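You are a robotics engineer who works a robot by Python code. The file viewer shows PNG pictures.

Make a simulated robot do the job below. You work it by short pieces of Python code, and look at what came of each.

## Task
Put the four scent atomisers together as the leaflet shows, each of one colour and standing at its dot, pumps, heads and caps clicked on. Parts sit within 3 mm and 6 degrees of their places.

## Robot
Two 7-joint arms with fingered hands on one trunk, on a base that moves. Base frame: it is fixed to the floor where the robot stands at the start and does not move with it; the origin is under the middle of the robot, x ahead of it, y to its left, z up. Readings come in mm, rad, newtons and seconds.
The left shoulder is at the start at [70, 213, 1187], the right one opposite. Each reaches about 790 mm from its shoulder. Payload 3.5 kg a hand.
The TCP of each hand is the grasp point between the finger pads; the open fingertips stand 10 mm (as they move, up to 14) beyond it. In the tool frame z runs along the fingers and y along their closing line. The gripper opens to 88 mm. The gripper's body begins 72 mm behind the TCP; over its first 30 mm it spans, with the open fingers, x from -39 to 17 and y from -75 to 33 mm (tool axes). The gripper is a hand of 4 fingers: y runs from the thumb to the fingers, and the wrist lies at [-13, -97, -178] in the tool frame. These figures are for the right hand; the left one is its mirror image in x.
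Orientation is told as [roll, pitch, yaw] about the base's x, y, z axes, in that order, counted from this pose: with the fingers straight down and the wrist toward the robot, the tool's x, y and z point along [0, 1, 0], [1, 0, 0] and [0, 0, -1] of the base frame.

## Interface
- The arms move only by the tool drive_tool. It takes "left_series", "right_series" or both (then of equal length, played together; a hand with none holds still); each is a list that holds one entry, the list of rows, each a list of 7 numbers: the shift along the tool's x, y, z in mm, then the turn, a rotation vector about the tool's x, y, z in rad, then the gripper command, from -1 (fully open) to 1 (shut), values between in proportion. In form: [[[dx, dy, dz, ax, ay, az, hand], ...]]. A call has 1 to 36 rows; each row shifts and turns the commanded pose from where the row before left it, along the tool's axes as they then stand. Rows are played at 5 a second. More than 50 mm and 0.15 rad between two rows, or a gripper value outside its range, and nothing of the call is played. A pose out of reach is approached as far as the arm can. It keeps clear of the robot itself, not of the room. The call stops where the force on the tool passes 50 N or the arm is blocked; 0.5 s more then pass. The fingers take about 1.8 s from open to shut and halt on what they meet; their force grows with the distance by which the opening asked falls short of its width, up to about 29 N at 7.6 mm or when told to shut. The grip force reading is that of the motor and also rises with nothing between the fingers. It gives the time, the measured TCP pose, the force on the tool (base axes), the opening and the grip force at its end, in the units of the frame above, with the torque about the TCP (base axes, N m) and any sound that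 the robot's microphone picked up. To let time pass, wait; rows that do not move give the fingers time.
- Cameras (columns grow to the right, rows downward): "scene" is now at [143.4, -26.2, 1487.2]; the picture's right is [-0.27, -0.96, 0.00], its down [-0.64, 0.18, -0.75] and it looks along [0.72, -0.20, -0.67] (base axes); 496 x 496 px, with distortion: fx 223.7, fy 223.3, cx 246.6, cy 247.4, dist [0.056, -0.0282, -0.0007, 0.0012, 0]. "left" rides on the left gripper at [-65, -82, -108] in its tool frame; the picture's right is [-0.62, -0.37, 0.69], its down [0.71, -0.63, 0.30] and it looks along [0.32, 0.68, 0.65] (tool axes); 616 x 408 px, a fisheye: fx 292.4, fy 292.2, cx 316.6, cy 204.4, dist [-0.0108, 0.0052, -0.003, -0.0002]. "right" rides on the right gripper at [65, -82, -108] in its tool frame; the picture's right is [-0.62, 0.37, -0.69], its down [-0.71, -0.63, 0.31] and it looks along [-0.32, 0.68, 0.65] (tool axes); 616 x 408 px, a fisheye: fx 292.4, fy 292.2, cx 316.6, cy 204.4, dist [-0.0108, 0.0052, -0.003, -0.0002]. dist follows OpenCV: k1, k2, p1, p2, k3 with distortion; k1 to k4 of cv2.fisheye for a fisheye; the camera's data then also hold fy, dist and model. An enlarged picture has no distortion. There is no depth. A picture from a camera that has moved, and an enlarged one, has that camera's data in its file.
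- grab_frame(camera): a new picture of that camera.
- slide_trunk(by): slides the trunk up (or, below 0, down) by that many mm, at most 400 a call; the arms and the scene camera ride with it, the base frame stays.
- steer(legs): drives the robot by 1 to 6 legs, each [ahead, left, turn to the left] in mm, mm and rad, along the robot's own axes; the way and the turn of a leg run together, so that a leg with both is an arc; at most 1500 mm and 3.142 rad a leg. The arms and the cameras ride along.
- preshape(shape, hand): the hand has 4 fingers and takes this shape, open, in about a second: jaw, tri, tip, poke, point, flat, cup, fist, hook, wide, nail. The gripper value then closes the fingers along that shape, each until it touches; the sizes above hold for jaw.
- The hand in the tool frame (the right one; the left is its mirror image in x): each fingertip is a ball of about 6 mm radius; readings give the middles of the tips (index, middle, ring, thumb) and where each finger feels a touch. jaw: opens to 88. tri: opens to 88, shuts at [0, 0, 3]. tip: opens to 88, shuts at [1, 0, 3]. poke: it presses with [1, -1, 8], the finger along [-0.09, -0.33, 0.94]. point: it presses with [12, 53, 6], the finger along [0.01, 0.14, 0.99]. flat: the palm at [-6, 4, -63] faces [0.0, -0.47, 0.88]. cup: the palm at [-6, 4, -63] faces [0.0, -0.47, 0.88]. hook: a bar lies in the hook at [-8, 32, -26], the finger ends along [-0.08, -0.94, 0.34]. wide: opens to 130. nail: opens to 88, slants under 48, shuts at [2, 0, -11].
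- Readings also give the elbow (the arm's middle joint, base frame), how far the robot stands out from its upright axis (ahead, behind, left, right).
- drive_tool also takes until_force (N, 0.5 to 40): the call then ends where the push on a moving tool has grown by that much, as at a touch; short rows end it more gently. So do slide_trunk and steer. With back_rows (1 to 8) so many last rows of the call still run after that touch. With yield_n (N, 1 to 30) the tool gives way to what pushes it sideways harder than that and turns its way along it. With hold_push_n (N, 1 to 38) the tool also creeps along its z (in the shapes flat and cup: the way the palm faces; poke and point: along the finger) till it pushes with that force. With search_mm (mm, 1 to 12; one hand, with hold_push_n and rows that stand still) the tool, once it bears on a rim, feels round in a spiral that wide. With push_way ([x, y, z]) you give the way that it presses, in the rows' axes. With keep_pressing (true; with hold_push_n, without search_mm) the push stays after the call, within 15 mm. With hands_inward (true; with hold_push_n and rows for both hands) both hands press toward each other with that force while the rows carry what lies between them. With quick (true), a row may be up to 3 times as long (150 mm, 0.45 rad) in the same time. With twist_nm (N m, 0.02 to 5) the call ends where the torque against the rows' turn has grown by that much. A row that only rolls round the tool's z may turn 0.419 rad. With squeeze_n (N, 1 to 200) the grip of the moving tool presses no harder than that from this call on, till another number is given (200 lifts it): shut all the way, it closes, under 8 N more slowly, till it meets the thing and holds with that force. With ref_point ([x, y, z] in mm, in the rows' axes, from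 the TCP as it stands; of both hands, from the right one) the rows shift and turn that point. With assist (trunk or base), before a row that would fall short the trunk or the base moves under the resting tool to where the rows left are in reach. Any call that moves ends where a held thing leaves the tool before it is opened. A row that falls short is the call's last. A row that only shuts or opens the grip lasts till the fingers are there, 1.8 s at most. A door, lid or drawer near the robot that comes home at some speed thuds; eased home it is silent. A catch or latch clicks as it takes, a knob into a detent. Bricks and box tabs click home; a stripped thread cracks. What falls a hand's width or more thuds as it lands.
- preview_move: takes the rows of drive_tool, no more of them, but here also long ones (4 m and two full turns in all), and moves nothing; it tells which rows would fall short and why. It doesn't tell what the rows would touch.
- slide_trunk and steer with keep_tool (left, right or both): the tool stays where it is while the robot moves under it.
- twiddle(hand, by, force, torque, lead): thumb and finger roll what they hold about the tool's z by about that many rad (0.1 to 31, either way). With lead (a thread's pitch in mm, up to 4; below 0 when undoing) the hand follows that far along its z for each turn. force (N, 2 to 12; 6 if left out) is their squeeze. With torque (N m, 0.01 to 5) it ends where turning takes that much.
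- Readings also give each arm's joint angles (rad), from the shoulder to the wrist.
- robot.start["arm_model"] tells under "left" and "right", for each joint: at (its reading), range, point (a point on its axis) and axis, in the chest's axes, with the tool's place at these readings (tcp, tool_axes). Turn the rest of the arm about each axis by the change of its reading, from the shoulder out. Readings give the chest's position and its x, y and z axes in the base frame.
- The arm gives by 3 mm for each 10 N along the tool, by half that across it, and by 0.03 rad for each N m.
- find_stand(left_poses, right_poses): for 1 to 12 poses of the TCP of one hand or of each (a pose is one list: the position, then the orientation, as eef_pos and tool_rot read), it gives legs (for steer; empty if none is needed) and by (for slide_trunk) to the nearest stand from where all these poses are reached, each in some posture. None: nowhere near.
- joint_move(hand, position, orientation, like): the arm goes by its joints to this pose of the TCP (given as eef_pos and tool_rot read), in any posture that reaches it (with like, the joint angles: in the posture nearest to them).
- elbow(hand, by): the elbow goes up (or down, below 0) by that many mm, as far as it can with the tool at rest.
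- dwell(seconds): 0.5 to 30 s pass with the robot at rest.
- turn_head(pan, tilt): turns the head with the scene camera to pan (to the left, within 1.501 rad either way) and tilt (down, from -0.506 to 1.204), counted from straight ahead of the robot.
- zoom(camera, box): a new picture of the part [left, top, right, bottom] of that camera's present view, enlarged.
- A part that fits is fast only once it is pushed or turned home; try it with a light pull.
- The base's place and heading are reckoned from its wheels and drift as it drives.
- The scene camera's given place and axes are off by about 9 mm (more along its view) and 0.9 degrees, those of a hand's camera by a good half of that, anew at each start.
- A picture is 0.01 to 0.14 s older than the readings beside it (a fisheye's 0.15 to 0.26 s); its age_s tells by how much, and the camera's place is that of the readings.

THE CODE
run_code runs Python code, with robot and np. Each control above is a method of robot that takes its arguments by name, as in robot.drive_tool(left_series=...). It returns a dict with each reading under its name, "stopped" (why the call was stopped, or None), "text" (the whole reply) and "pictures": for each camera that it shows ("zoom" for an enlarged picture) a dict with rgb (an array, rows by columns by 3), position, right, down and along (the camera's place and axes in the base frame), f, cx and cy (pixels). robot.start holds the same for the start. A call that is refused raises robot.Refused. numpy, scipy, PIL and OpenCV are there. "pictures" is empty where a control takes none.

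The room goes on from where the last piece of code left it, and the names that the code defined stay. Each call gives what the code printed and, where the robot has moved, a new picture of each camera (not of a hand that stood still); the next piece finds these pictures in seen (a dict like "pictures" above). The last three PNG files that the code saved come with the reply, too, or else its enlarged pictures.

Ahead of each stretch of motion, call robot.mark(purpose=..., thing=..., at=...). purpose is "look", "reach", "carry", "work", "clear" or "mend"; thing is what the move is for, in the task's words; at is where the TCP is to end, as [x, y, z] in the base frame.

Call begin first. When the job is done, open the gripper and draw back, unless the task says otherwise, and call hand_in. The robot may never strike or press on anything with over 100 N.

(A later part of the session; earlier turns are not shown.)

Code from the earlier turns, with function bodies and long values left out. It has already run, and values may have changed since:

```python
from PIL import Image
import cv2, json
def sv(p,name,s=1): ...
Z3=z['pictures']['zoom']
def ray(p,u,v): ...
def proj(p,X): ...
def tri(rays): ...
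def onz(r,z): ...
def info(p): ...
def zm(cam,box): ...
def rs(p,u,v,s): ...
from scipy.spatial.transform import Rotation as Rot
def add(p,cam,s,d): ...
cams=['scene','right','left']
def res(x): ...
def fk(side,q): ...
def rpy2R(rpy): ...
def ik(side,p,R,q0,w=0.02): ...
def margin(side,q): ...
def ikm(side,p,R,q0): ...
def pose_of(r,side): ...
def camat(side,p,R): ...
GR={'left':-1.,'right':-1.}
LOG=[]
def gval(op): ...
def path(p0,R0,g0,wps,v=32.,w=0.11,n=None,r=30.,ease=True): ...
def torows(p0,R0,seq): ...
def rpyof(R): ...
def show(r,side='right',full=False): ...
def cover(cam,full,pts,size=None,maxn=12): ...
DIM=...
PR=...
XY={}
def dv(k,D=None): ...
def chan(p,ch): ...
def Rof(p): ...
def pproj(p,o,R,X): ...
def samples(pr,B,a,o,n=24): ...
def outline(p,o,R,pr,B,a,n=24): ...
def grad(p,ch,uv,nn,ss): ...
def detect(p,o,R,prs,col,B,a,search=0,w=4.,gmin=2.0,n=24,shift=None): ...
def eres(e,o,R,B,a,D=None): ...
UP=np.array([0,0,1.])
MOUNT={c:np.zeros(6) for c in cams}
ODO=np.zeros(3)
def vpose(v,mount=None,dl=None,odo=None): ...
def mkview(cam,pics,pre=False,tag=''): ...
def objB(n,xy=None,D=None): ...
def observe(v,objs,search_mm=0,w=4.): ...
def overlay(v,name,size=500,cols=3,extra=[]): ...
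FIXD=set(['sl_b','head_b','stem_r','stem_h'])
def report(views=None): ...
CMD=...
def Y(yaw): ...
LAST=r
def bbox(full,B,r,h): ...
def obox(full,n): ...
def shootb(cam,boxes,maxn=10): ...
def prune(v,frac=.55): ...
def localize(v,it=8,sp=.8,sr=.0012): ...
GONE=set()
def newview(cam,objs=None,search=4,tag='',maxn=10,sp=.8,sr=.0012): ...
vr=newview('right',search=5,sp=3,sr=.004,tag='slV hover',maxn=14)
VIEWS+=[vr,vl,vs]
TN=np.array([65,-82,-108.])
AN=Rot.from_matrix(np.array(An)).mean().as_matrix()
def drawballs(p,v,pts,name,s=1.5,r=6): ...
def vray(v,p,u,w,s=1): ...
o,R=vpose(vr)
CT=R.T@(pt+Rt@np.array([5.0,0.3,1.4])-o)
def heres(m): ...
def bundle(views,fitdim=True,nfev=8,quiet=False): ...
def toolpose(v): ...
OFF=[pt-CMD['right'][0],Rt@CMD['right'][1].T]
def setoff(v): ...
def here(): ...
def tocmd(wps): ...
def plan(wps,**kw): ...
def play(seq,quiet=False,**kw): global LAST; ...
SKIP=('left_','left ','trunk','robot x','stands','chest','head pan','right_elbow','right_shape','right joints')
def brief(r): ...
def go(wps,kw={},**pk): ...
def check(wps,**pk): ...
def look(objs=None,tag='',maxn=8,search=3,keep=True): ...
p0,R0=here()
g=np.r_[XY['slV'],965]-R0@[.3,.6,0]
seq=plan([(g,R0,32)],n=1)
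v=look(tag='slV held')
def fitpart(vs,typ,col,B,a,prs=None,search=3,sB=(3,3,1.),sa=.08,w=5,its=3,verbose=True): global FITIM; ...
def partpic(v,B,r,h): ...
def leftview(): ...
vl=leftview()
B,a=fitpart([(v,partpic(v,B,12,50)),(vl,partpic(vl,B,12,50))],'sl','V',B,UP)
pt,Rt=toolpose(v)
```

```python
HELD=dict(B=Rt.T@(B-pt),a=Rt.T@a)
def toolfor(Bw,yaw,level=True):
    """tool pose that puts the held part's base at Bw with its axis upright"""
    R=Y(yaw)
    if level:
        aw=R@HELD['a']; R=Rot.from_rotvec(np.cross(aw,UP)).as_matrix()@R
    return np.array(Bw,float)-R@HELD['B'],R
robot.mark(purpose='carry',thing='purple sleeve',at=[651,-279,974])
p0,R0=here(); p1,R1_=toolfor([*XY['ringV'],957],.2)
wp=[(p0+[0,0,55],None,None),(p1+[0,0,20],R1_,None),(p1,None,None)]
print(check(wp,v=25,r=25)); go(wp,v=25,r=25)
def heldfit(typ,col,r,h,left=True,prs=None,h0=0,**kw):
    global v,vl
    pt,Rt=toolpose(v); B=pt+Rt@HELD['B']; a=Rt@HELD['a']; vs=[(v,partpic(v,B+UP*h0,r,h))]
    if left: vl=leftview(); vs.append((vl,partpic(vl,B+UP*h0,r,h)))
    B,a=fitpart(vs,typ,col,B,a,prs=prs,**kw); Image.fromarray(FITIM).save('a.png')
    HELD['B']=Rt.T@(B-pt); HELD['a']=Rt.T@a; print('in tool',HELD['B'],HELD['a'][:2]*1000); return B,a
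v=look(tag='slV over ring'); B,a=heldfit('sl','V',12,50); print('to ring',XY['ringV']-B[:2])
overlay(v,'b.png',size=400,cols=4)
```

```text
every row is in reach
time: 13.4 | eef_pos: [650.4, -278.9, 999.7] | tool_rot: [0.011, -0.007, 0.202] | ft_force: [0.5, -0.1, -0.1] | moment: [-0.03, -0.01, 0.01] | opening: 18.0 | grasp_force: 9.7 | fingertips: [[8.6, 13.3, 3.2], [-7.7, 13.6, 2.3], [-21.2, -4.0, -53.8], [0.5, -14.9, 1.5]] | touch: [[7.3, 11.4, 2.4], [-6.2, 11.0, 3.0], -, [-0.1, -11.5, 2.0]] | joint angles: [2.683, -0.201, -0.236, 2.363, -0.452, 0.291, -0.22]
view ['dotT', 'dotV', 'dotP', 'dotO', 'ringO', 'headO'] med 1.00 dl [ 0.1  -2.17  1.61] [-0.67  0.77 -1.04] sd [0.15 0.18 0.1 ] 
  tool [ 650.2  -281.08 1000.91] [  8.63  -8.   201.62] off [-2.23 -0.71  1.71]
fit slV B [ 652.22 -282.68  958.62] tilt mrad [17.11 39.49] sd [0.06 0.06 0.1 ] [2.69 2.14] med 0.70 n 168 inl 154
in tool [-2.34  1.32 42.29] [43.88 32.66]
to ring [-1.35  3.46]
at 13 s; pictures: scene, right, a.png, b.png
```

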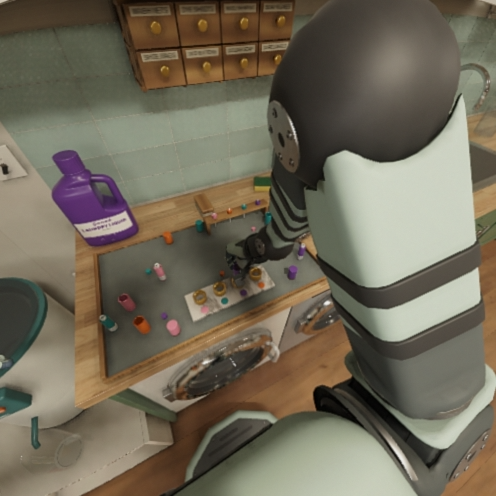

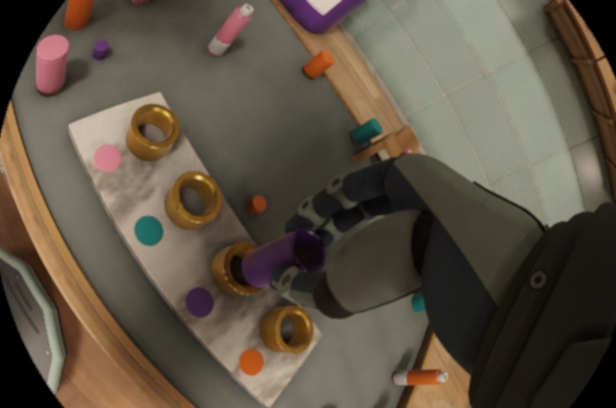

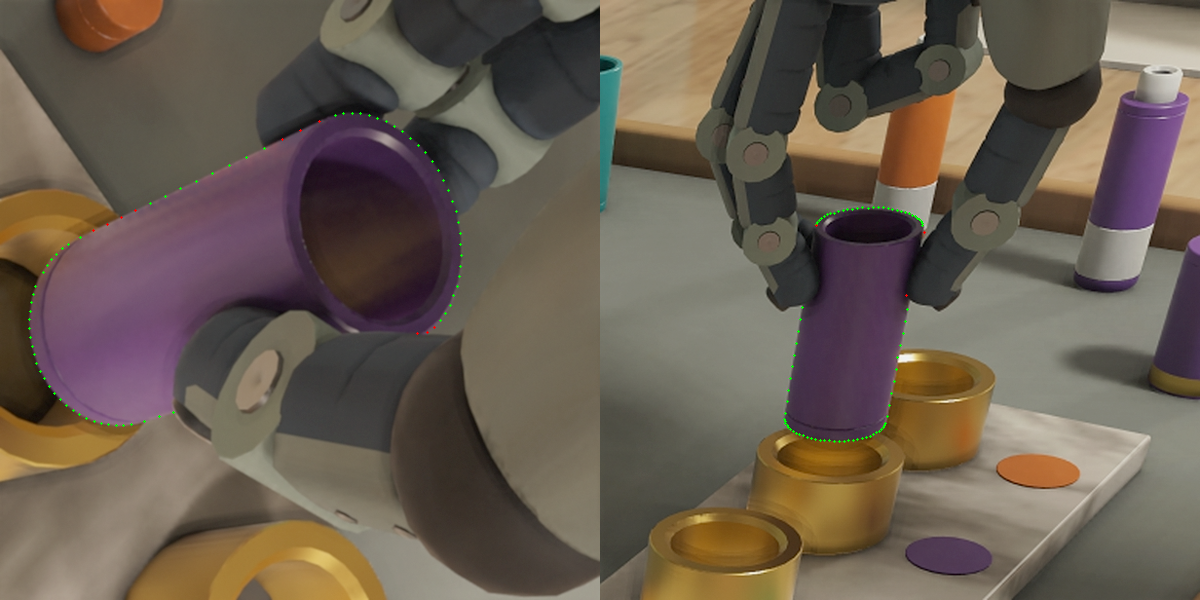

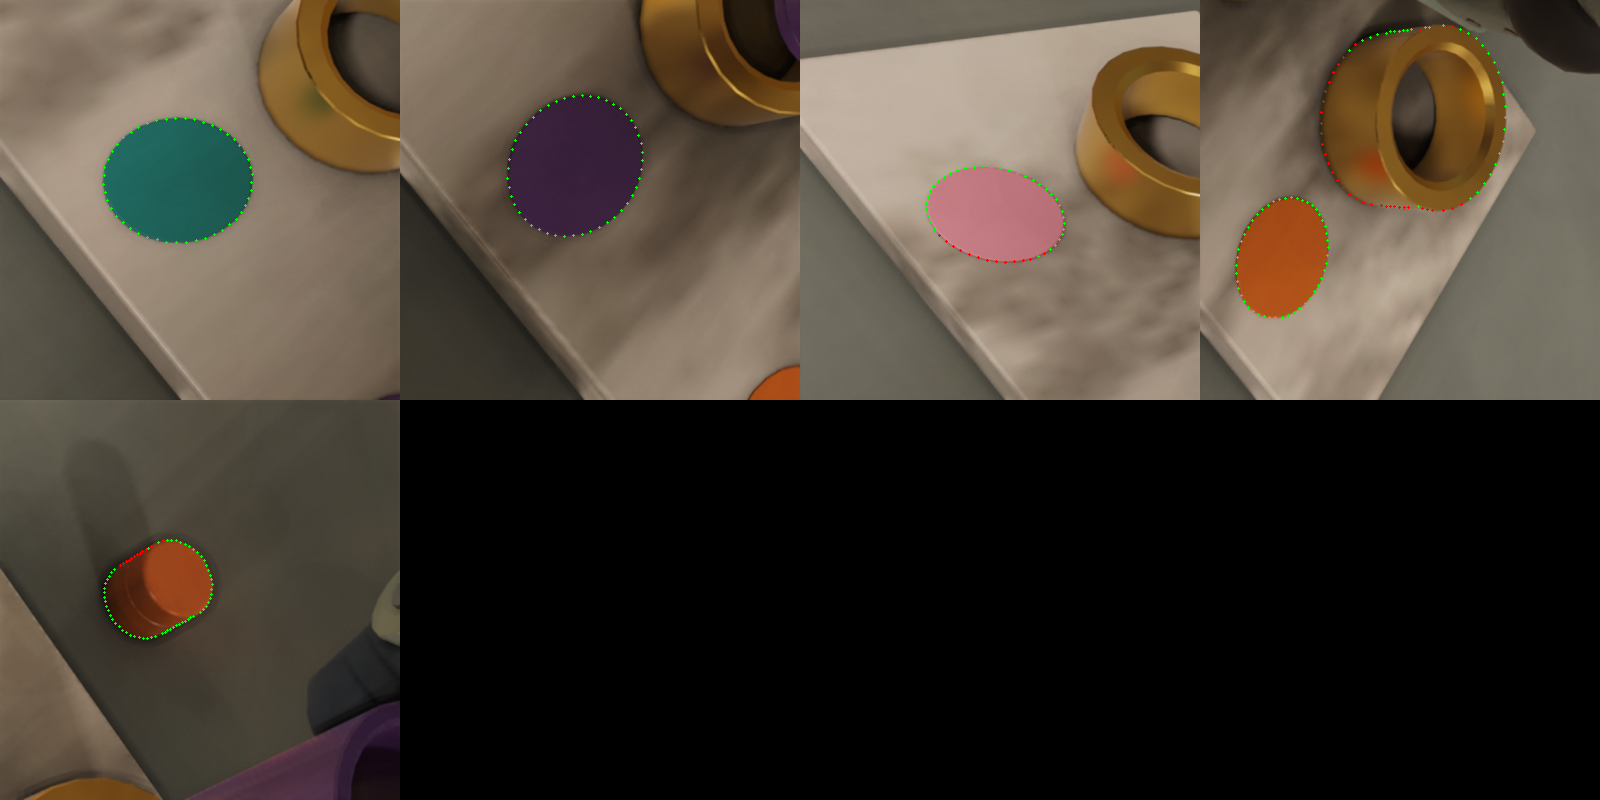

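```python
_detect=detect
def detect(p,o,R,prs,col,B,a,search=0,w=4.,gmin=2.0,n=24,shift=None):
    rng=np.linalg.norm(B-o); sc=p['f']/max(((B-o)@R)[2],1)
    E,sh=_detect(p,o,R,prs,col,B,a,search,max(w,.7*sc),gmin,n,shift)
    for e in E: e['sig']=float(np.hypot(e['sig'],(.16 if e['pr'][4]=='G' else .07)/rng))
    return E,sh
DIM['ring_t']=17.; PR['ring'][0]=('far','ring_h',None,'ring_t','G')
allobj=[n for n in XY]
for vv in VIEWS:
    observe(vv,list(vv['obs'])+([n for n in ('ringP','ringT','ringV','ringO') if n not in vv['obs']]),w=4); prune(vv)
bundle(VIEWS); 
for vv in VIEWS:
    observe(vv,list(vv['obs']),w=4); prune(vv)
bundle(VIEWS); report(VIEWS[6:])
pt,Rt=setoff(v); print(pt); B,a=heldfit('sl','V',12,50); print('to ring',XY['ringV']-B[:2])
overlay(v,'b.png',size=400,cols=4)
```

```text
it 4 med [0.43, 0.51, 0.3, 0.37, 0.41, 0.28, 0.45, 0.39, 0.36, 0.46, 0.47, 0.62]
it 1 med [0.43, 0.51, 0.3, 0.37, 0.41, 0.28, 0.46, 0.39, 0.36, 0.45, 0.47, 0.62]
scene [2.04 1.02 0.32] [  4.89  -7.82 -12.01]
right [ 5.63  0.88 -0.88] [ 0.63 -1.97  6.78]
left [ 1.51 -0.13 -4.88] [-3.26  0.87 -1.51]
odo [ 2.   -2.23 -2.97]
{'mat': 920.51, 'sl_r': 11.84, 'sl_h': 49.55, 'sl_b': 0.0, 'vial_r': 9.03, 'vial_h': 56.58, 'vial_l': 20.14, 'neck_r': 5.18, 'neck_h': 64.46, 'cap_r': 11.82, 'cap_h': 39.44, 'cap_b': 5.58, 'head_r': 6.35, 'head_h': 11.51, 'head_b': 0.0, 'pump_r': 8.23, 'pump_h': 11.5, 'rack': 976.45, 'stem_r': 1.7, 'stem_h': 17.0, 'ring_r': 17.07, 'ring_h': 19.09, 'plate': 930.6, 'dot_r': 9.87, 'ring_t': 17.31}
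right slV hover [ 1.06  1.94 -1.23] [ 0.22 -0.22 -0.01]
left  [ 0.35  0.84 -1.56] [-0.25  0.33 -0.06]
scene  [ 0.04  0.17 -0.03] [-0.35 -0.16  0.04]
right slV grasp [-1.52 -0.18  1.36] [0.43 0.26 0.59]
right slV held [ 0.32 -0.63 -0.31] [-1.92 -0.21 -0.87]
right slV over ring [ 0.3  -1.39  0.78] [-0.18  0.58 -0.86]
{'capO': [908.0, -149.2], 'capP': [604.8, -84.2], 'capT': [915.1, -260.1], 'capV': [605.3, -430.2], 'headO': [706.0, -251.7], 'headP': [829.2, -426.2], 'headT': [813.4, -62.7], 'headV': [654.0, -69.9], 'dotO': [616.0, -333.6], 'dotP': [619.9, -166.2], 'pumpO': [893.5, -366.0], 'pumpP': [894.7, -311.1], 'pumpT': [892.1, -420.7], 'pumpV': [890.9, -475.5], 'dotV': [617.3, -277.8], 'ringO': [650.0, -334.4], 'ringP': [653.8, -167.0], 'ringT': [652.5, -222.7], 'ringV': [651.2, -278.4], 'slO': [645.5, -20.2], 'slP': [722.9, 1.8], 'slT': [830.8, -486.7], 'slV': [747.3, -286.9], 'dotT': [618.5, -222.0], 'vialO': [720.8, -503.3], 'vialP': [774.6, -94.5], 'vialT': [683.2, 46.2], 'vialV': [651.0, -493.2]}
[ 650.4  -280.28 1000.12]
fit slV B [ 652.65 -281.92  957.53] tilt mrad [14.98 39.45] sd [0.08 0.08 0.1 ] [3.4 2.7] med 0.56 n 170 inl 167
in tool [-2.44  1.53 42.58] [44.71 30.85]
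to ring [-1.41  3.47]
at 13 s; pictures: a.png, b.png
```

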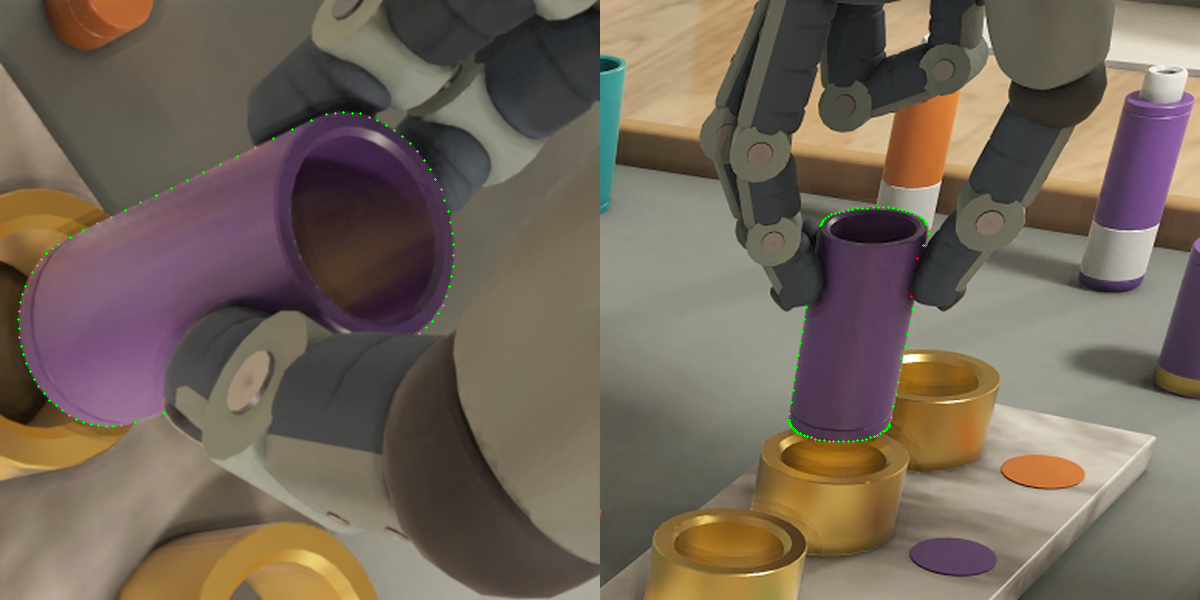

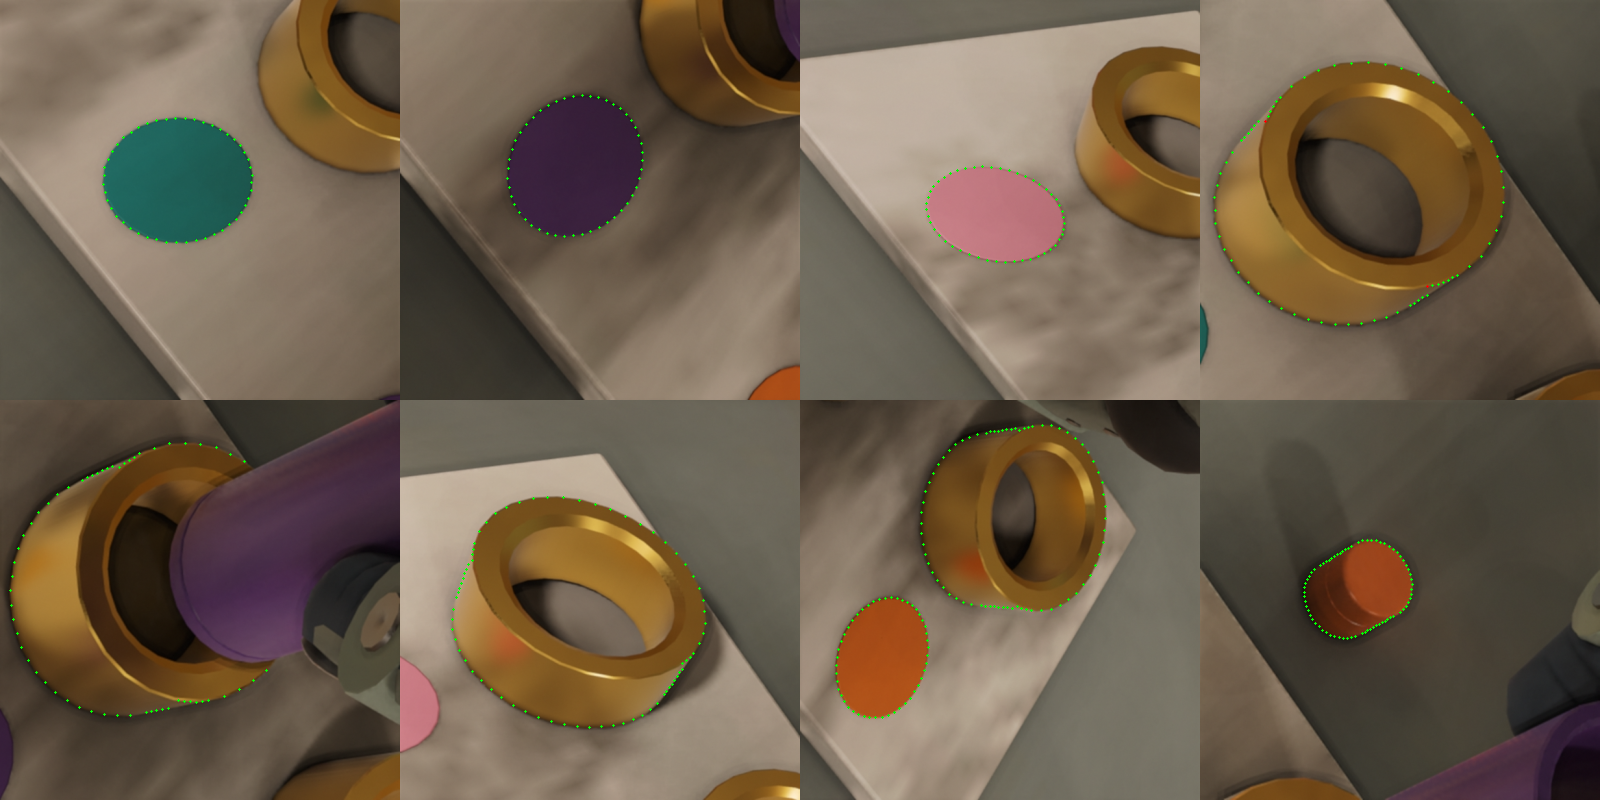

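```python
p1,R1_=toolfor([*XY['ringV'],952],.2)
go([(p1,R1_,None)],n=3)
v=look(tag='slV mouth',maxn=7); B,a=heldfit('sl','V',12,50); print('to ring',XY['ringV']-B[:2])
```

```text
time: 14.3 | eef_pos: [649.5, -277.8, 994.4] | tool_rot: [0.045, -0.034, 0.203] | ft_force: [-0.2, 0.1, 0.5] | moment: [0.01, 0.01, -0.01] | opening: 18.0 | grasp_force: 9.6 | fingertips: [[8.6, 13.3, 3.2], [-7.7, 13.6, 2.3], [-21.2, -4.0, -53.8], [0.5, -14.9, 1.5]] | touch: [[7.2, 10.6, 2.5], [-6.1, 10.3, 3.3], -, [0.0, -11.3, 1.9]] | joint angles: [2.653, -0.157, -0.243, 2.379, -0.478, 0.349, -0.26]
view ['dotT', 'dotV', 'dotP', 'ringT', 'ringV', 'dotO', 'ringP', 'ringO'] med 0.95 dl [-1.15  0.06  2.03] [-3.81  0.27  0.85] sd [0.24 0.23 0.14] 
  tool [ 648.84 -277.73  995.35] [ 43.11 -34.47 202.72] off [-1.54  0.84  1.69]
fit slV B [ 651.89 -277.53  952.65] tilt mrad [-3.86  2.95] sd [0.08 0.09 0.09] [3.31 2.69] med 0.34 n 170 inl 166
in tool [-2.27  1.55 42.73] [46.73 31.28]
to ring [-0.64 -0.91]
at 14 s; pictures: scene, right, a.png
```

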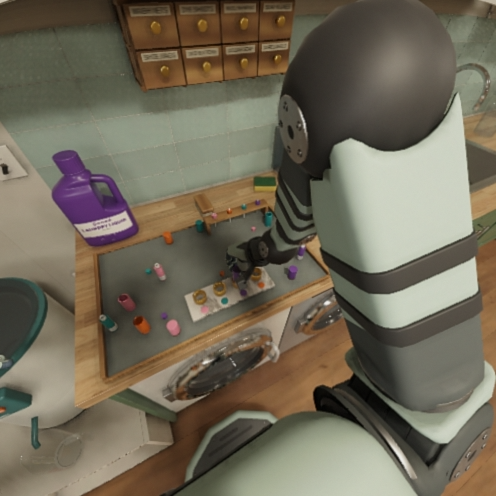

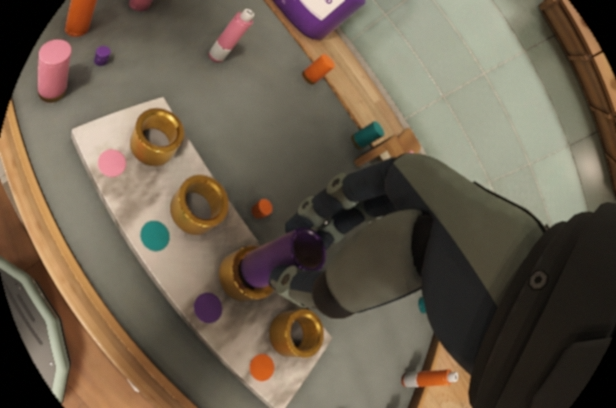

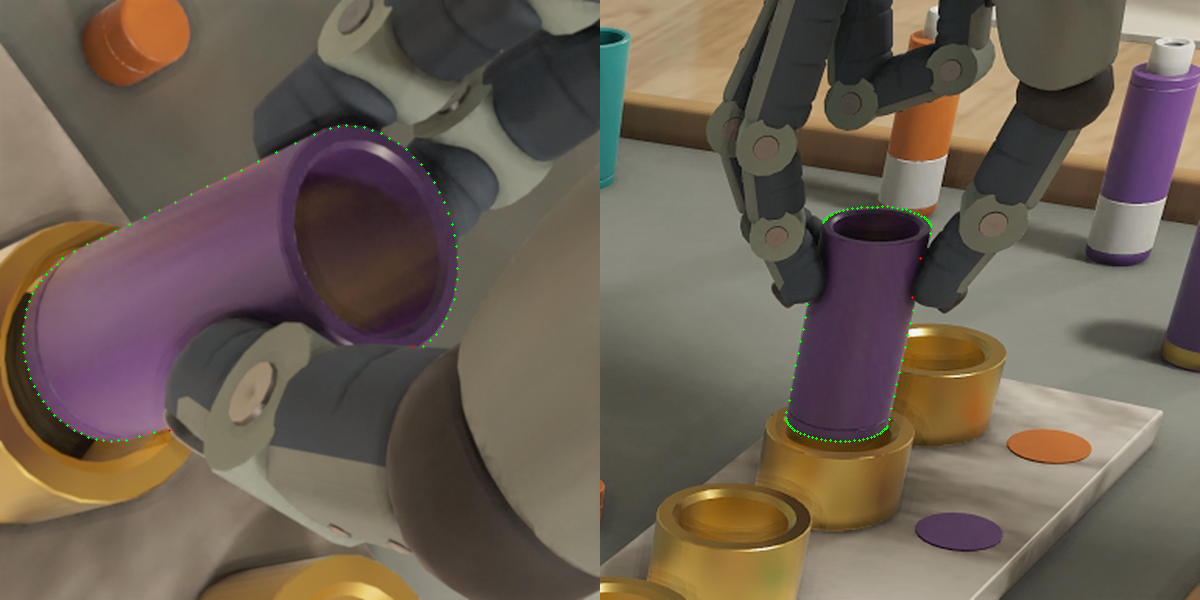

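```python
def look(objs=None,tag='',maxn=8,search=3,keep=True):
    v=newview('right',objs,search=search,tag=tag,maxn=maxn,sp=1.5,sr=.003); pt,Rt=setoff(v)
    if keep: VIEWS.append(v)
    print('view',list(v['obs']),'med %.2f'%v.get('med',-1),'dl',v['dl'][:3],v['dl'][3:]*1000,'sd',v.get('sd',np.zeros(6))[:3],'\n  tool',pt,rpyof(Rt)*1000,'off',OFF[0]); return v
def insert(xy,z0,z1,yaw,force=4,step=4,level=True,**kw):
    p1,R1=toolfor([*xy,z0],yaw,level); n=max(2,int(np.ceil((z0-z1)/step)))
    seq=plan([(p1,R1,None)],n=1); q,Q,g=seq[-1]
    seq+=[(q-UP*(z0-z1)*(i+1)/n,Q,g) for i in range(n)]
    return play(seq,until_force=force,**kw)
r=insert(XY['ringV'],951,928,.2)
v=look(tag='slV in',maxn=7); B,a=heldfit('sl','V',12,50,prs=[PR['sl'][0],('side',22.,'sl_h','sl_r','c')]); print('to ring',XY['ringV']-B[:2])
```

```text
time: 16.5 | eef_pos: [647.7, -278.9, 973.6] | tool_rot: [0.051, -0.029, 0.194] | ft_force: [0.1, 0.8, 2.3] | moment: [0.01, 0.03, 0.01] | opening: 19.2 | grasp_force: 9.6 | fingertips: [[8.6, 13.3, 3.2], [-6.7, 15.3, 1.8], [-21.2, -4.0, -53.8], [-1.0, -15.0, 1.5]] | touch: [[6.1, 10.5, 2.9], [-4.9, 11.7, 2.2], -, [-1.5, -10.8, 1.7]] | joint angles: [2.573, -0.136, -0.239, 2.368, -0.473, 0.41, -0.272] | stopped in row 7 (right hand): the force on the tool changed by as much as was asked; the commanded pose now lies on the row's line, as far along as the tool got
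view ['dotT', 'dotV', 'dotP', 'ringT', 'ringV', 'dotO', 'ringP'] med 0.63 dl [ 0.19  1.15 -0.49] [0.09 0.59 0.17] sd [0.36 0.23 0.19] 
  tool [ 648.75 -279.09  971.59] [ 51.33 -27.77 192.01] off [ 1.05 -0.19 -2.01]
fit slV B [ 651.54 -279.    930.37] tilt mrad [-16.91   0.38] sd [0.51 0.31 0.13] [13.72  7.86] med 0.52 n 93 inl 92
in tool [-2.57  1.6  41.2 ] [54.9  11.24]
to ring [-0.3   0.55]
at 16 s; pictures: scene, right, a.png
```

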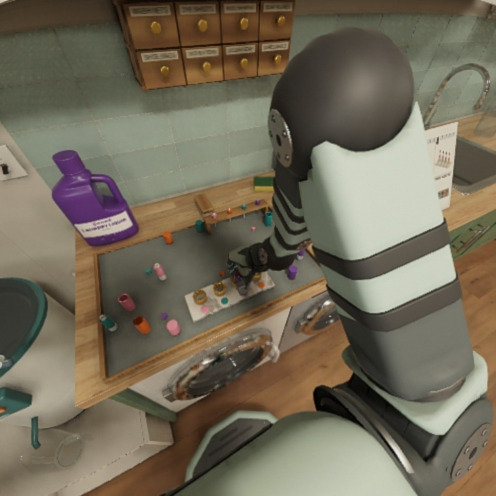

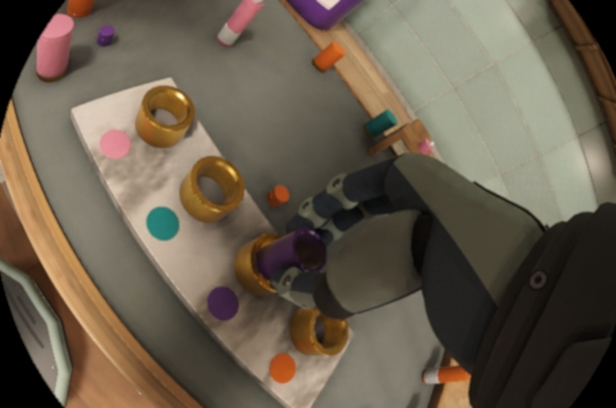

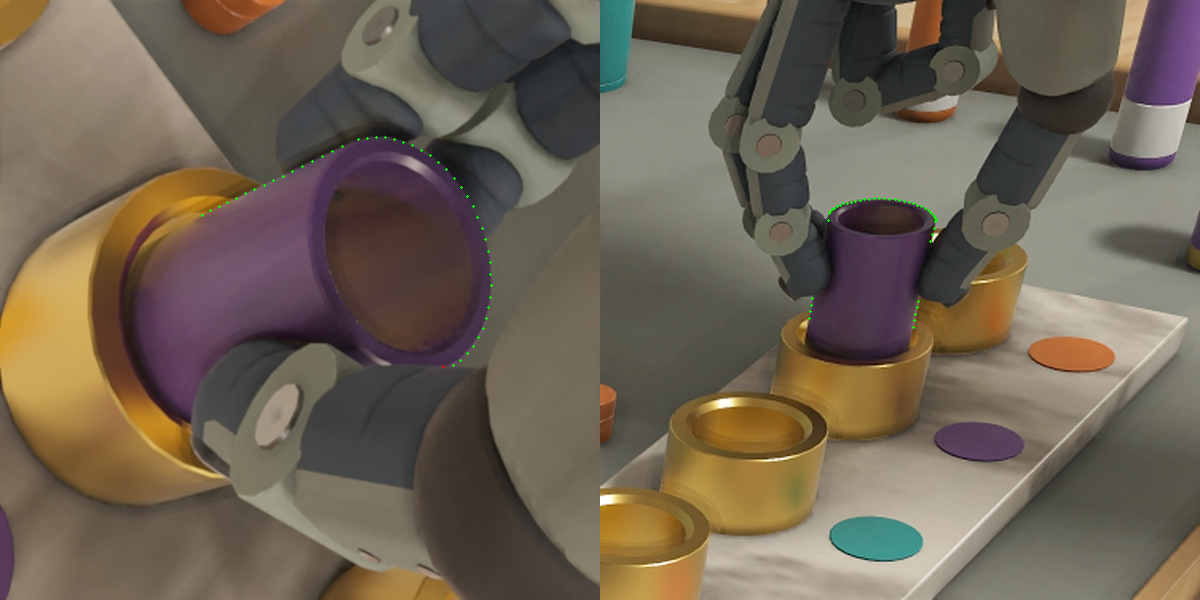

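```python
print('rack front',onz(vray(VIEWS[0],Z3,134,272,2),976.5),onz(vray(VIEWS[0],Z3,654,203,2),976.5),'back',onz(vray(VIEWS[0],Z3,112,213,2),976.5))
def release(op,n=2):
    return [(CMD['right'][0],CMD['right'][1],gval(op))]*n
def leave(op,wps,rel=1,**pk):
    """open in place, then follow the waypoints"""
    seq=release(op,rel); GR['right']=gval(op); return seq+plan(wps,**pk)
def grasp_p(n,z,yaw,off=(.3,.4)): return np.r_[XY[n],z]-Y(yaw)@[off[0],off[1],0]
p0,R0=here()
robot.mark(purpose='clear',thing='purple sleeve',at=list(map(float,(p0+[0,0,40]).round())))
play(release(36,1))
robot.mark(purpose='reach',thing='teal sleeve',at=[831,-487,963])
g=grasp_p('slT',963,.1)
wp=[(p0+[0,0,50],None,None),(g+[0,0,55],Y(.1),38),(g+[0,0,22],None,None)]
print(check(wp,r=25)); go(wp,r=25)
v=look(tag='slT hover')
```

```text
rack front [ 868.03 -272.75  976.5 ] [ 861.81 -503.32  976.5 ] back [ 913.03 -276.94  976.5 ]
time: 17.8 | eef_pos: [647.4, -279.0, 973.2] | tool_rot: [0.05, -0.026, 0.192] | ft_force: [-1.1, -0.4, -0.4] | mean force: [0.32, 0.12, 0.68] | moment: [-0.03, 0.0, 0.0] | opening: 35.2 | grasp_force: 0.1 | fingertips: [[7.8, 24.0, 2.6], [-7.1, 23.8, 3.3], [-20.5, -5.5, -48.2], [0.8, -25.0, 2.2]] | joint angles: [2.571, -0.136, -0.239, 2.368, -0.473, 0.412, -0.274]
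every row is in reach
time: 21.2 | eef_pos: [831.3, -486.7, 987.2] | tool_rot: [0.0, 0.0, 0.104] | ft_force: [0.2, 0.2, -0.5] | moment: [-0.01, 0.03, 0.03] | opening: 37.3 | grasp_force: 0.1 | fingertips: [[8.3, 24.8, 3.7], [-7.1, 23.8, 3.3], [-20.8, -5.7, -47.1], [-0.1, -24.6, 1.4]] | joint angles: [2.204, 0.298, -0.408, 1.306, -0.49, -0.241, -0.258]
view ['pumpT', 'headP', 'pumpO', 'slT'] med 0.62 dl [-0.04  1.86  0.68] [-0.74  0.46  2.67] sd [0.25 0.34 0.19] 
  tool [ 832.33 -485.25  986.87] [  2.83  -0.46 104.04] off [ 2.9   1.63 -0.14]
at 21 s; pictures: scene, right, 202_zoom.png, 203_zoom.png, 204_zoom.png
```

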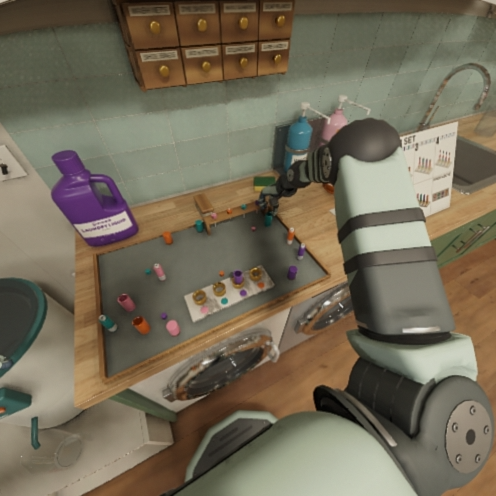

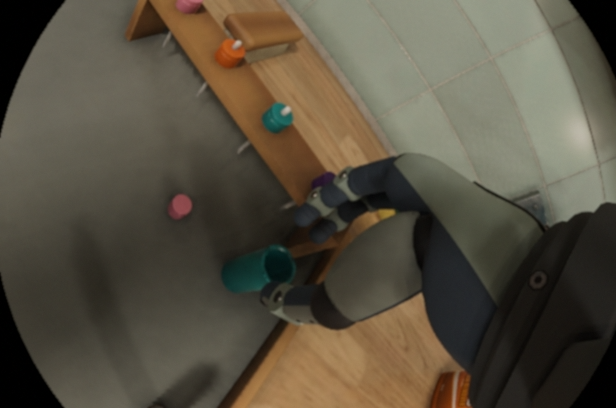

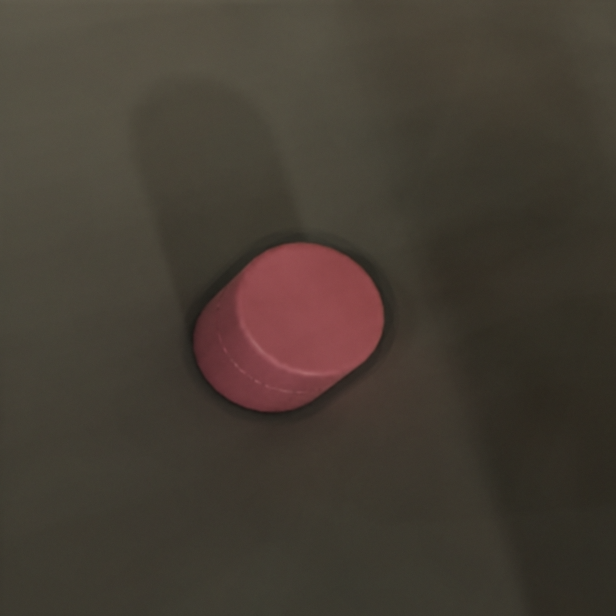

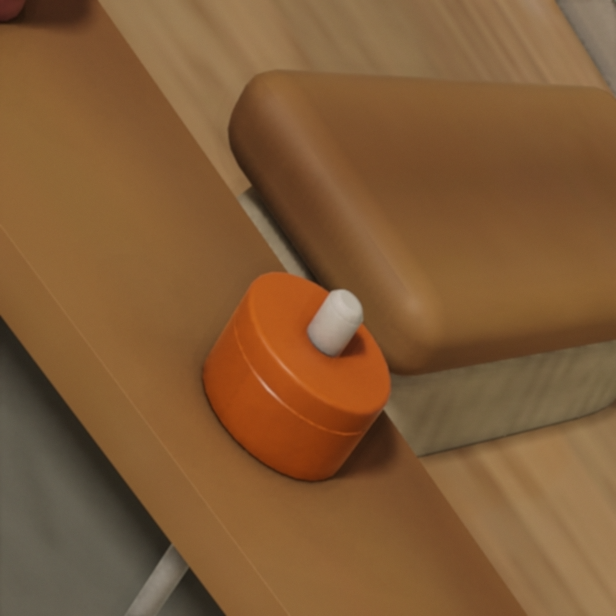

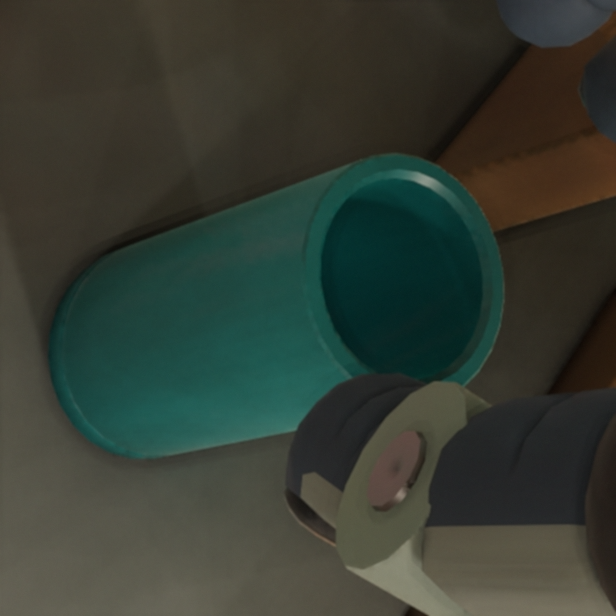

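```python
p=v['pics'][2]
print([onz(vray(v,p,*u),976.5) for u in [(0,228),(290,616),(100,0),(520,616)]])
vl=leftview(); vs=newview('scene',search=2,maxn=4)
pt,Rt=toolpose(v)
pl=partpic(vl,np.array([850,-487,925.]),35,90); sv(pl,'a.png',1.5)
ps_=partpic(vs,np.array([850,-487,925.]),35,90); sv(ps_,'b.png',1.5)
sv(zm('right',[255,130,395,270]),'c.png',1.5)
```

```text
[array([ 795.84, -413.75,  976.5 ]), array([ 792.18, -442.53,  976.5 ]), array([ 810.59, -404.66,  976.5 ]), array([ 803.1 , -452.58,  976.5 ])]
at 21 s; pictures: a.png, b.png, c.png
```

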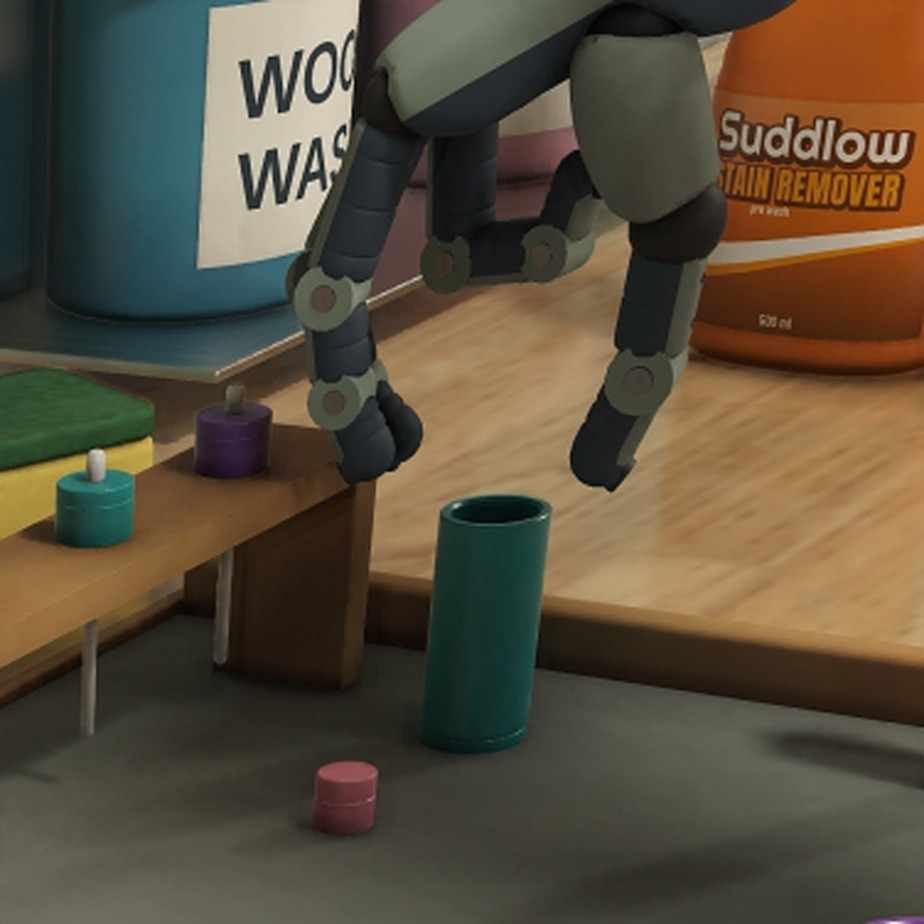

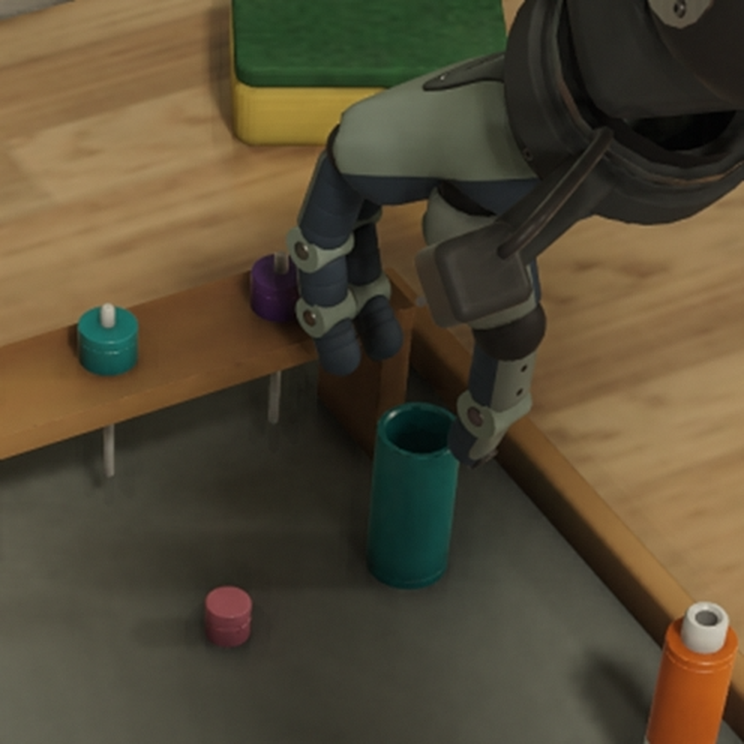

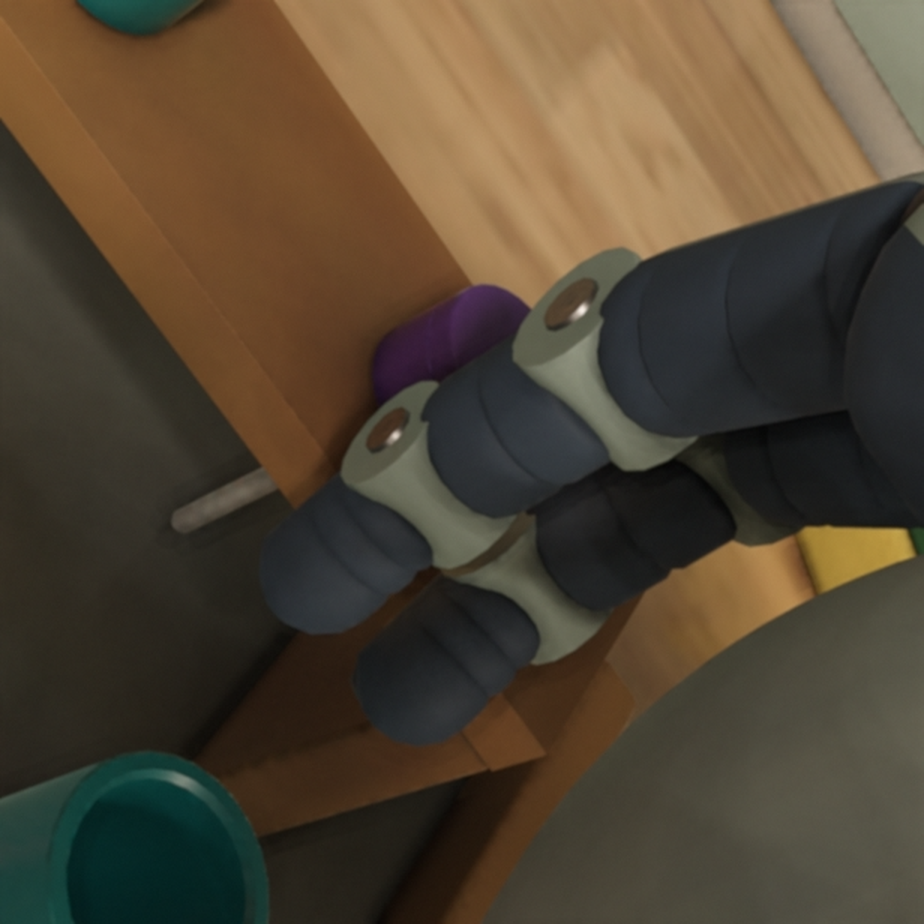

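```python
pc=zm('right',[255,130,395,270])
print('front top edge',[onz(vray(v,pc,*u,1.5),976.5) for u in [(0,18),(340,468),(545,752)]],'back',onz(vray(v,pc,275,0,1.5),976.5))
for ua,ub in [((388,430),(333,403)),((571,303),(322,298))]:
    X,e=tri([vray(v,pc,*ua,1.5),vray(vl,pl,*ub,1.5)]); print(X,np.array(e),Rt.T@(X-pt))
for ua,ub in [((322,572),(366,455)),((416,683),(396,435))]:
    X,e=tri([vray(v,pc,*ua,1.5),vray(vl,pl,*ub,1.5)]); print(X,np.array(e),Rt.T@(X-pt))
Image.fromarray(np.zeros((8,8,3),np.uint8)).save('a.png')
```

```text
front top edge [array([ 873.93, -419.88,  976.5 ]), array([ 873.45, -472.71,  976.5 ]), array([ 871.99, -509.36,  976.5 ])] back [ 909.54 -433.36  976.5 ]
[ 862.37 -468.15  994.22] [0.22 0.22] [13.91 31.66 -7.29]
[ 865.7  -466.23 1015.54] [0.08 0.08] [ 15.54  35.17 -28.61]
[ 857.62 -476.07  981.72] [0.13 0.13] [ 6.49 26.11  5.18]
[ 858.02 -489.99  982.21] [0.02 0.02] [-7.39 25.06  4.65]
at 21 s; pictures: a.png
```

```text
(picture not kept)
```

```python
def target_in_tool(v,n,h=None,typ=None):
    pt,Rt=toolpose(v); return Rt.T@(np.r_[XY[n],pt[2]]-pt)
bundle(VIEWS,quiet=True); setoff(v)
g=grasp_p('slT',965.5,.1)
seq=plan([(g+[0,0,14],Y(.1),33),(g,None,33)],n=4); r=play(seq)
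v=look(tag='slT grasp'); print('in tool',target_in_tool(v,'slT'))
def nopic(): Image.fromarray(np.zeros((8,8,3),np.uint8)).save('a.png')
nopic()
```

```text
time: 23.0 | eef_pos: [827.9, -486.1, 965.9] | tool_rot: [0.0, -0.002, 0.104] | ft_force: [-1.5, 0.2, 0.9] | moment: [-0.03, -0.04, 0.02] | opening: 31.8 | grasp_force: 0.0 | fingertips: [[6.4, 21.7, 2.4], [-6.8, 21.7, 2.8], [-21.5, -6.3, -46.1], [-0.4, -22.7, 2.8]] | touch: [-, [-7.7, 43.2, -11.9], -, -] | joint angles: [2.164, 0.307, -0.401, 1.318, -0.489, -0.194, -0.274]
view ['headP', 'pumpT', 'pumpV', 'slT', 'pumpO'] med 0.58 dl [-0.13 -0.62 -1.22] [ 0.6   0.55 -0.37] sd [0.19 0.28 0.19] 
  tool [ 828.11 -486.7   964.7 ] [  3.27  -2.01 102.31] off [ 0.42  2.07 -1.22]
in tool [-0.95  2.91  0.  ]
at 23 s; pictures: scene, right, a.png
```

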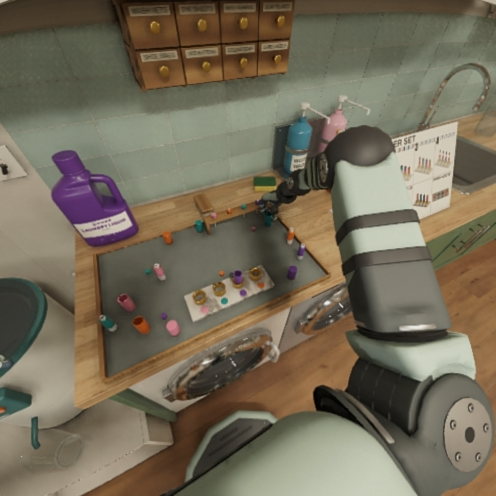

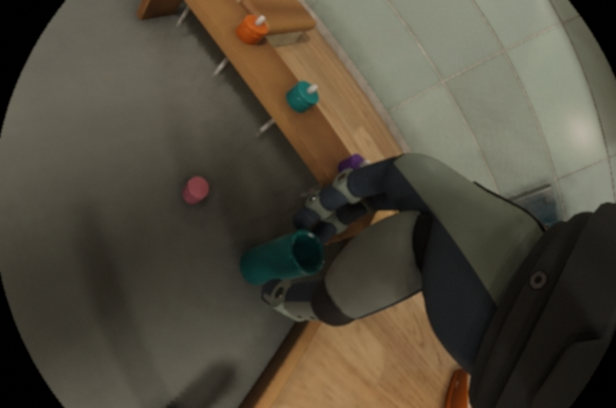

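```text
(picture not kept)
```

```python
def grip(n,sq,op,z=None,off=(.3,.4),settle=2):
    p0,R0=here(); g=np.r_[XY[n],p0[2] if z is None else z]-R0@[off[0],off[1],0]
    seq=plan([(g,R0,op)],n=1); seq+=[(seq[-1][0],seq[-1][1],1.)]*(1+settle)
    r=play(seq,squeeze_n=sq); GONE.add(n); return r
r=grip('slT',8,27,off=(.2,1.0))
v=look(tag='slT held'); pt,Rt=toolpose(v); HELD=dict(B=Rt.T@(objB('slT')-pt),a=Rt.T@UP)
B,a=heldfit('sl','T',12,50)
```

```text
time: 24.5 | eef_pos: [830.3, -487.4, 965.1] | tool_rot: [0.0, 0.0, 0.104] | ft_force: [0.4, -0.4, 1.8] | mean force: [-0.53, -0.11, 0.8] | moment: [0.0, 0.01, 0.03] | opening: 21.2 | grasp_force: 8.2 | fingertips: [[7.3, 15.9, 3.0], [-7.2, 15.9, 3.2], [-20.9, -5.2, -54.3], [1.0, -13.7, 2.3]] | touch: [[4.1, 13.8, 3.0], [-4.9, 12.4, 2.1], -, [1.0, -10.4, 1.0]] | joint angles: [2.157, 0.311, -0.4, 1.302, -0.489, -0.202, -0.271]
view ['headP', 'pumpT', 'pumpV', 'pumpO'] med 0.61 dl [ 0.08  0.84 -0.77] [-0.21 -0.54 -1.01] sd [0.29 0.32 0.33] 
  tool [ 830.21 -487.37  964.64] [  3.14  -1.87 102.24] off [ 0.5   2.36 -1.27]
fit slT B [ 831.35 -487.14  920.44] tilt mrad [47.44  1.05] sd [0.09 0.08 0.13] [3.84 2.67] med 0.47 n 174 inl 168
in tool [-0.03  1.08 44.2 ] [-0.65 49.17]
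at 25 s; pictures: scene, right, a.png
```

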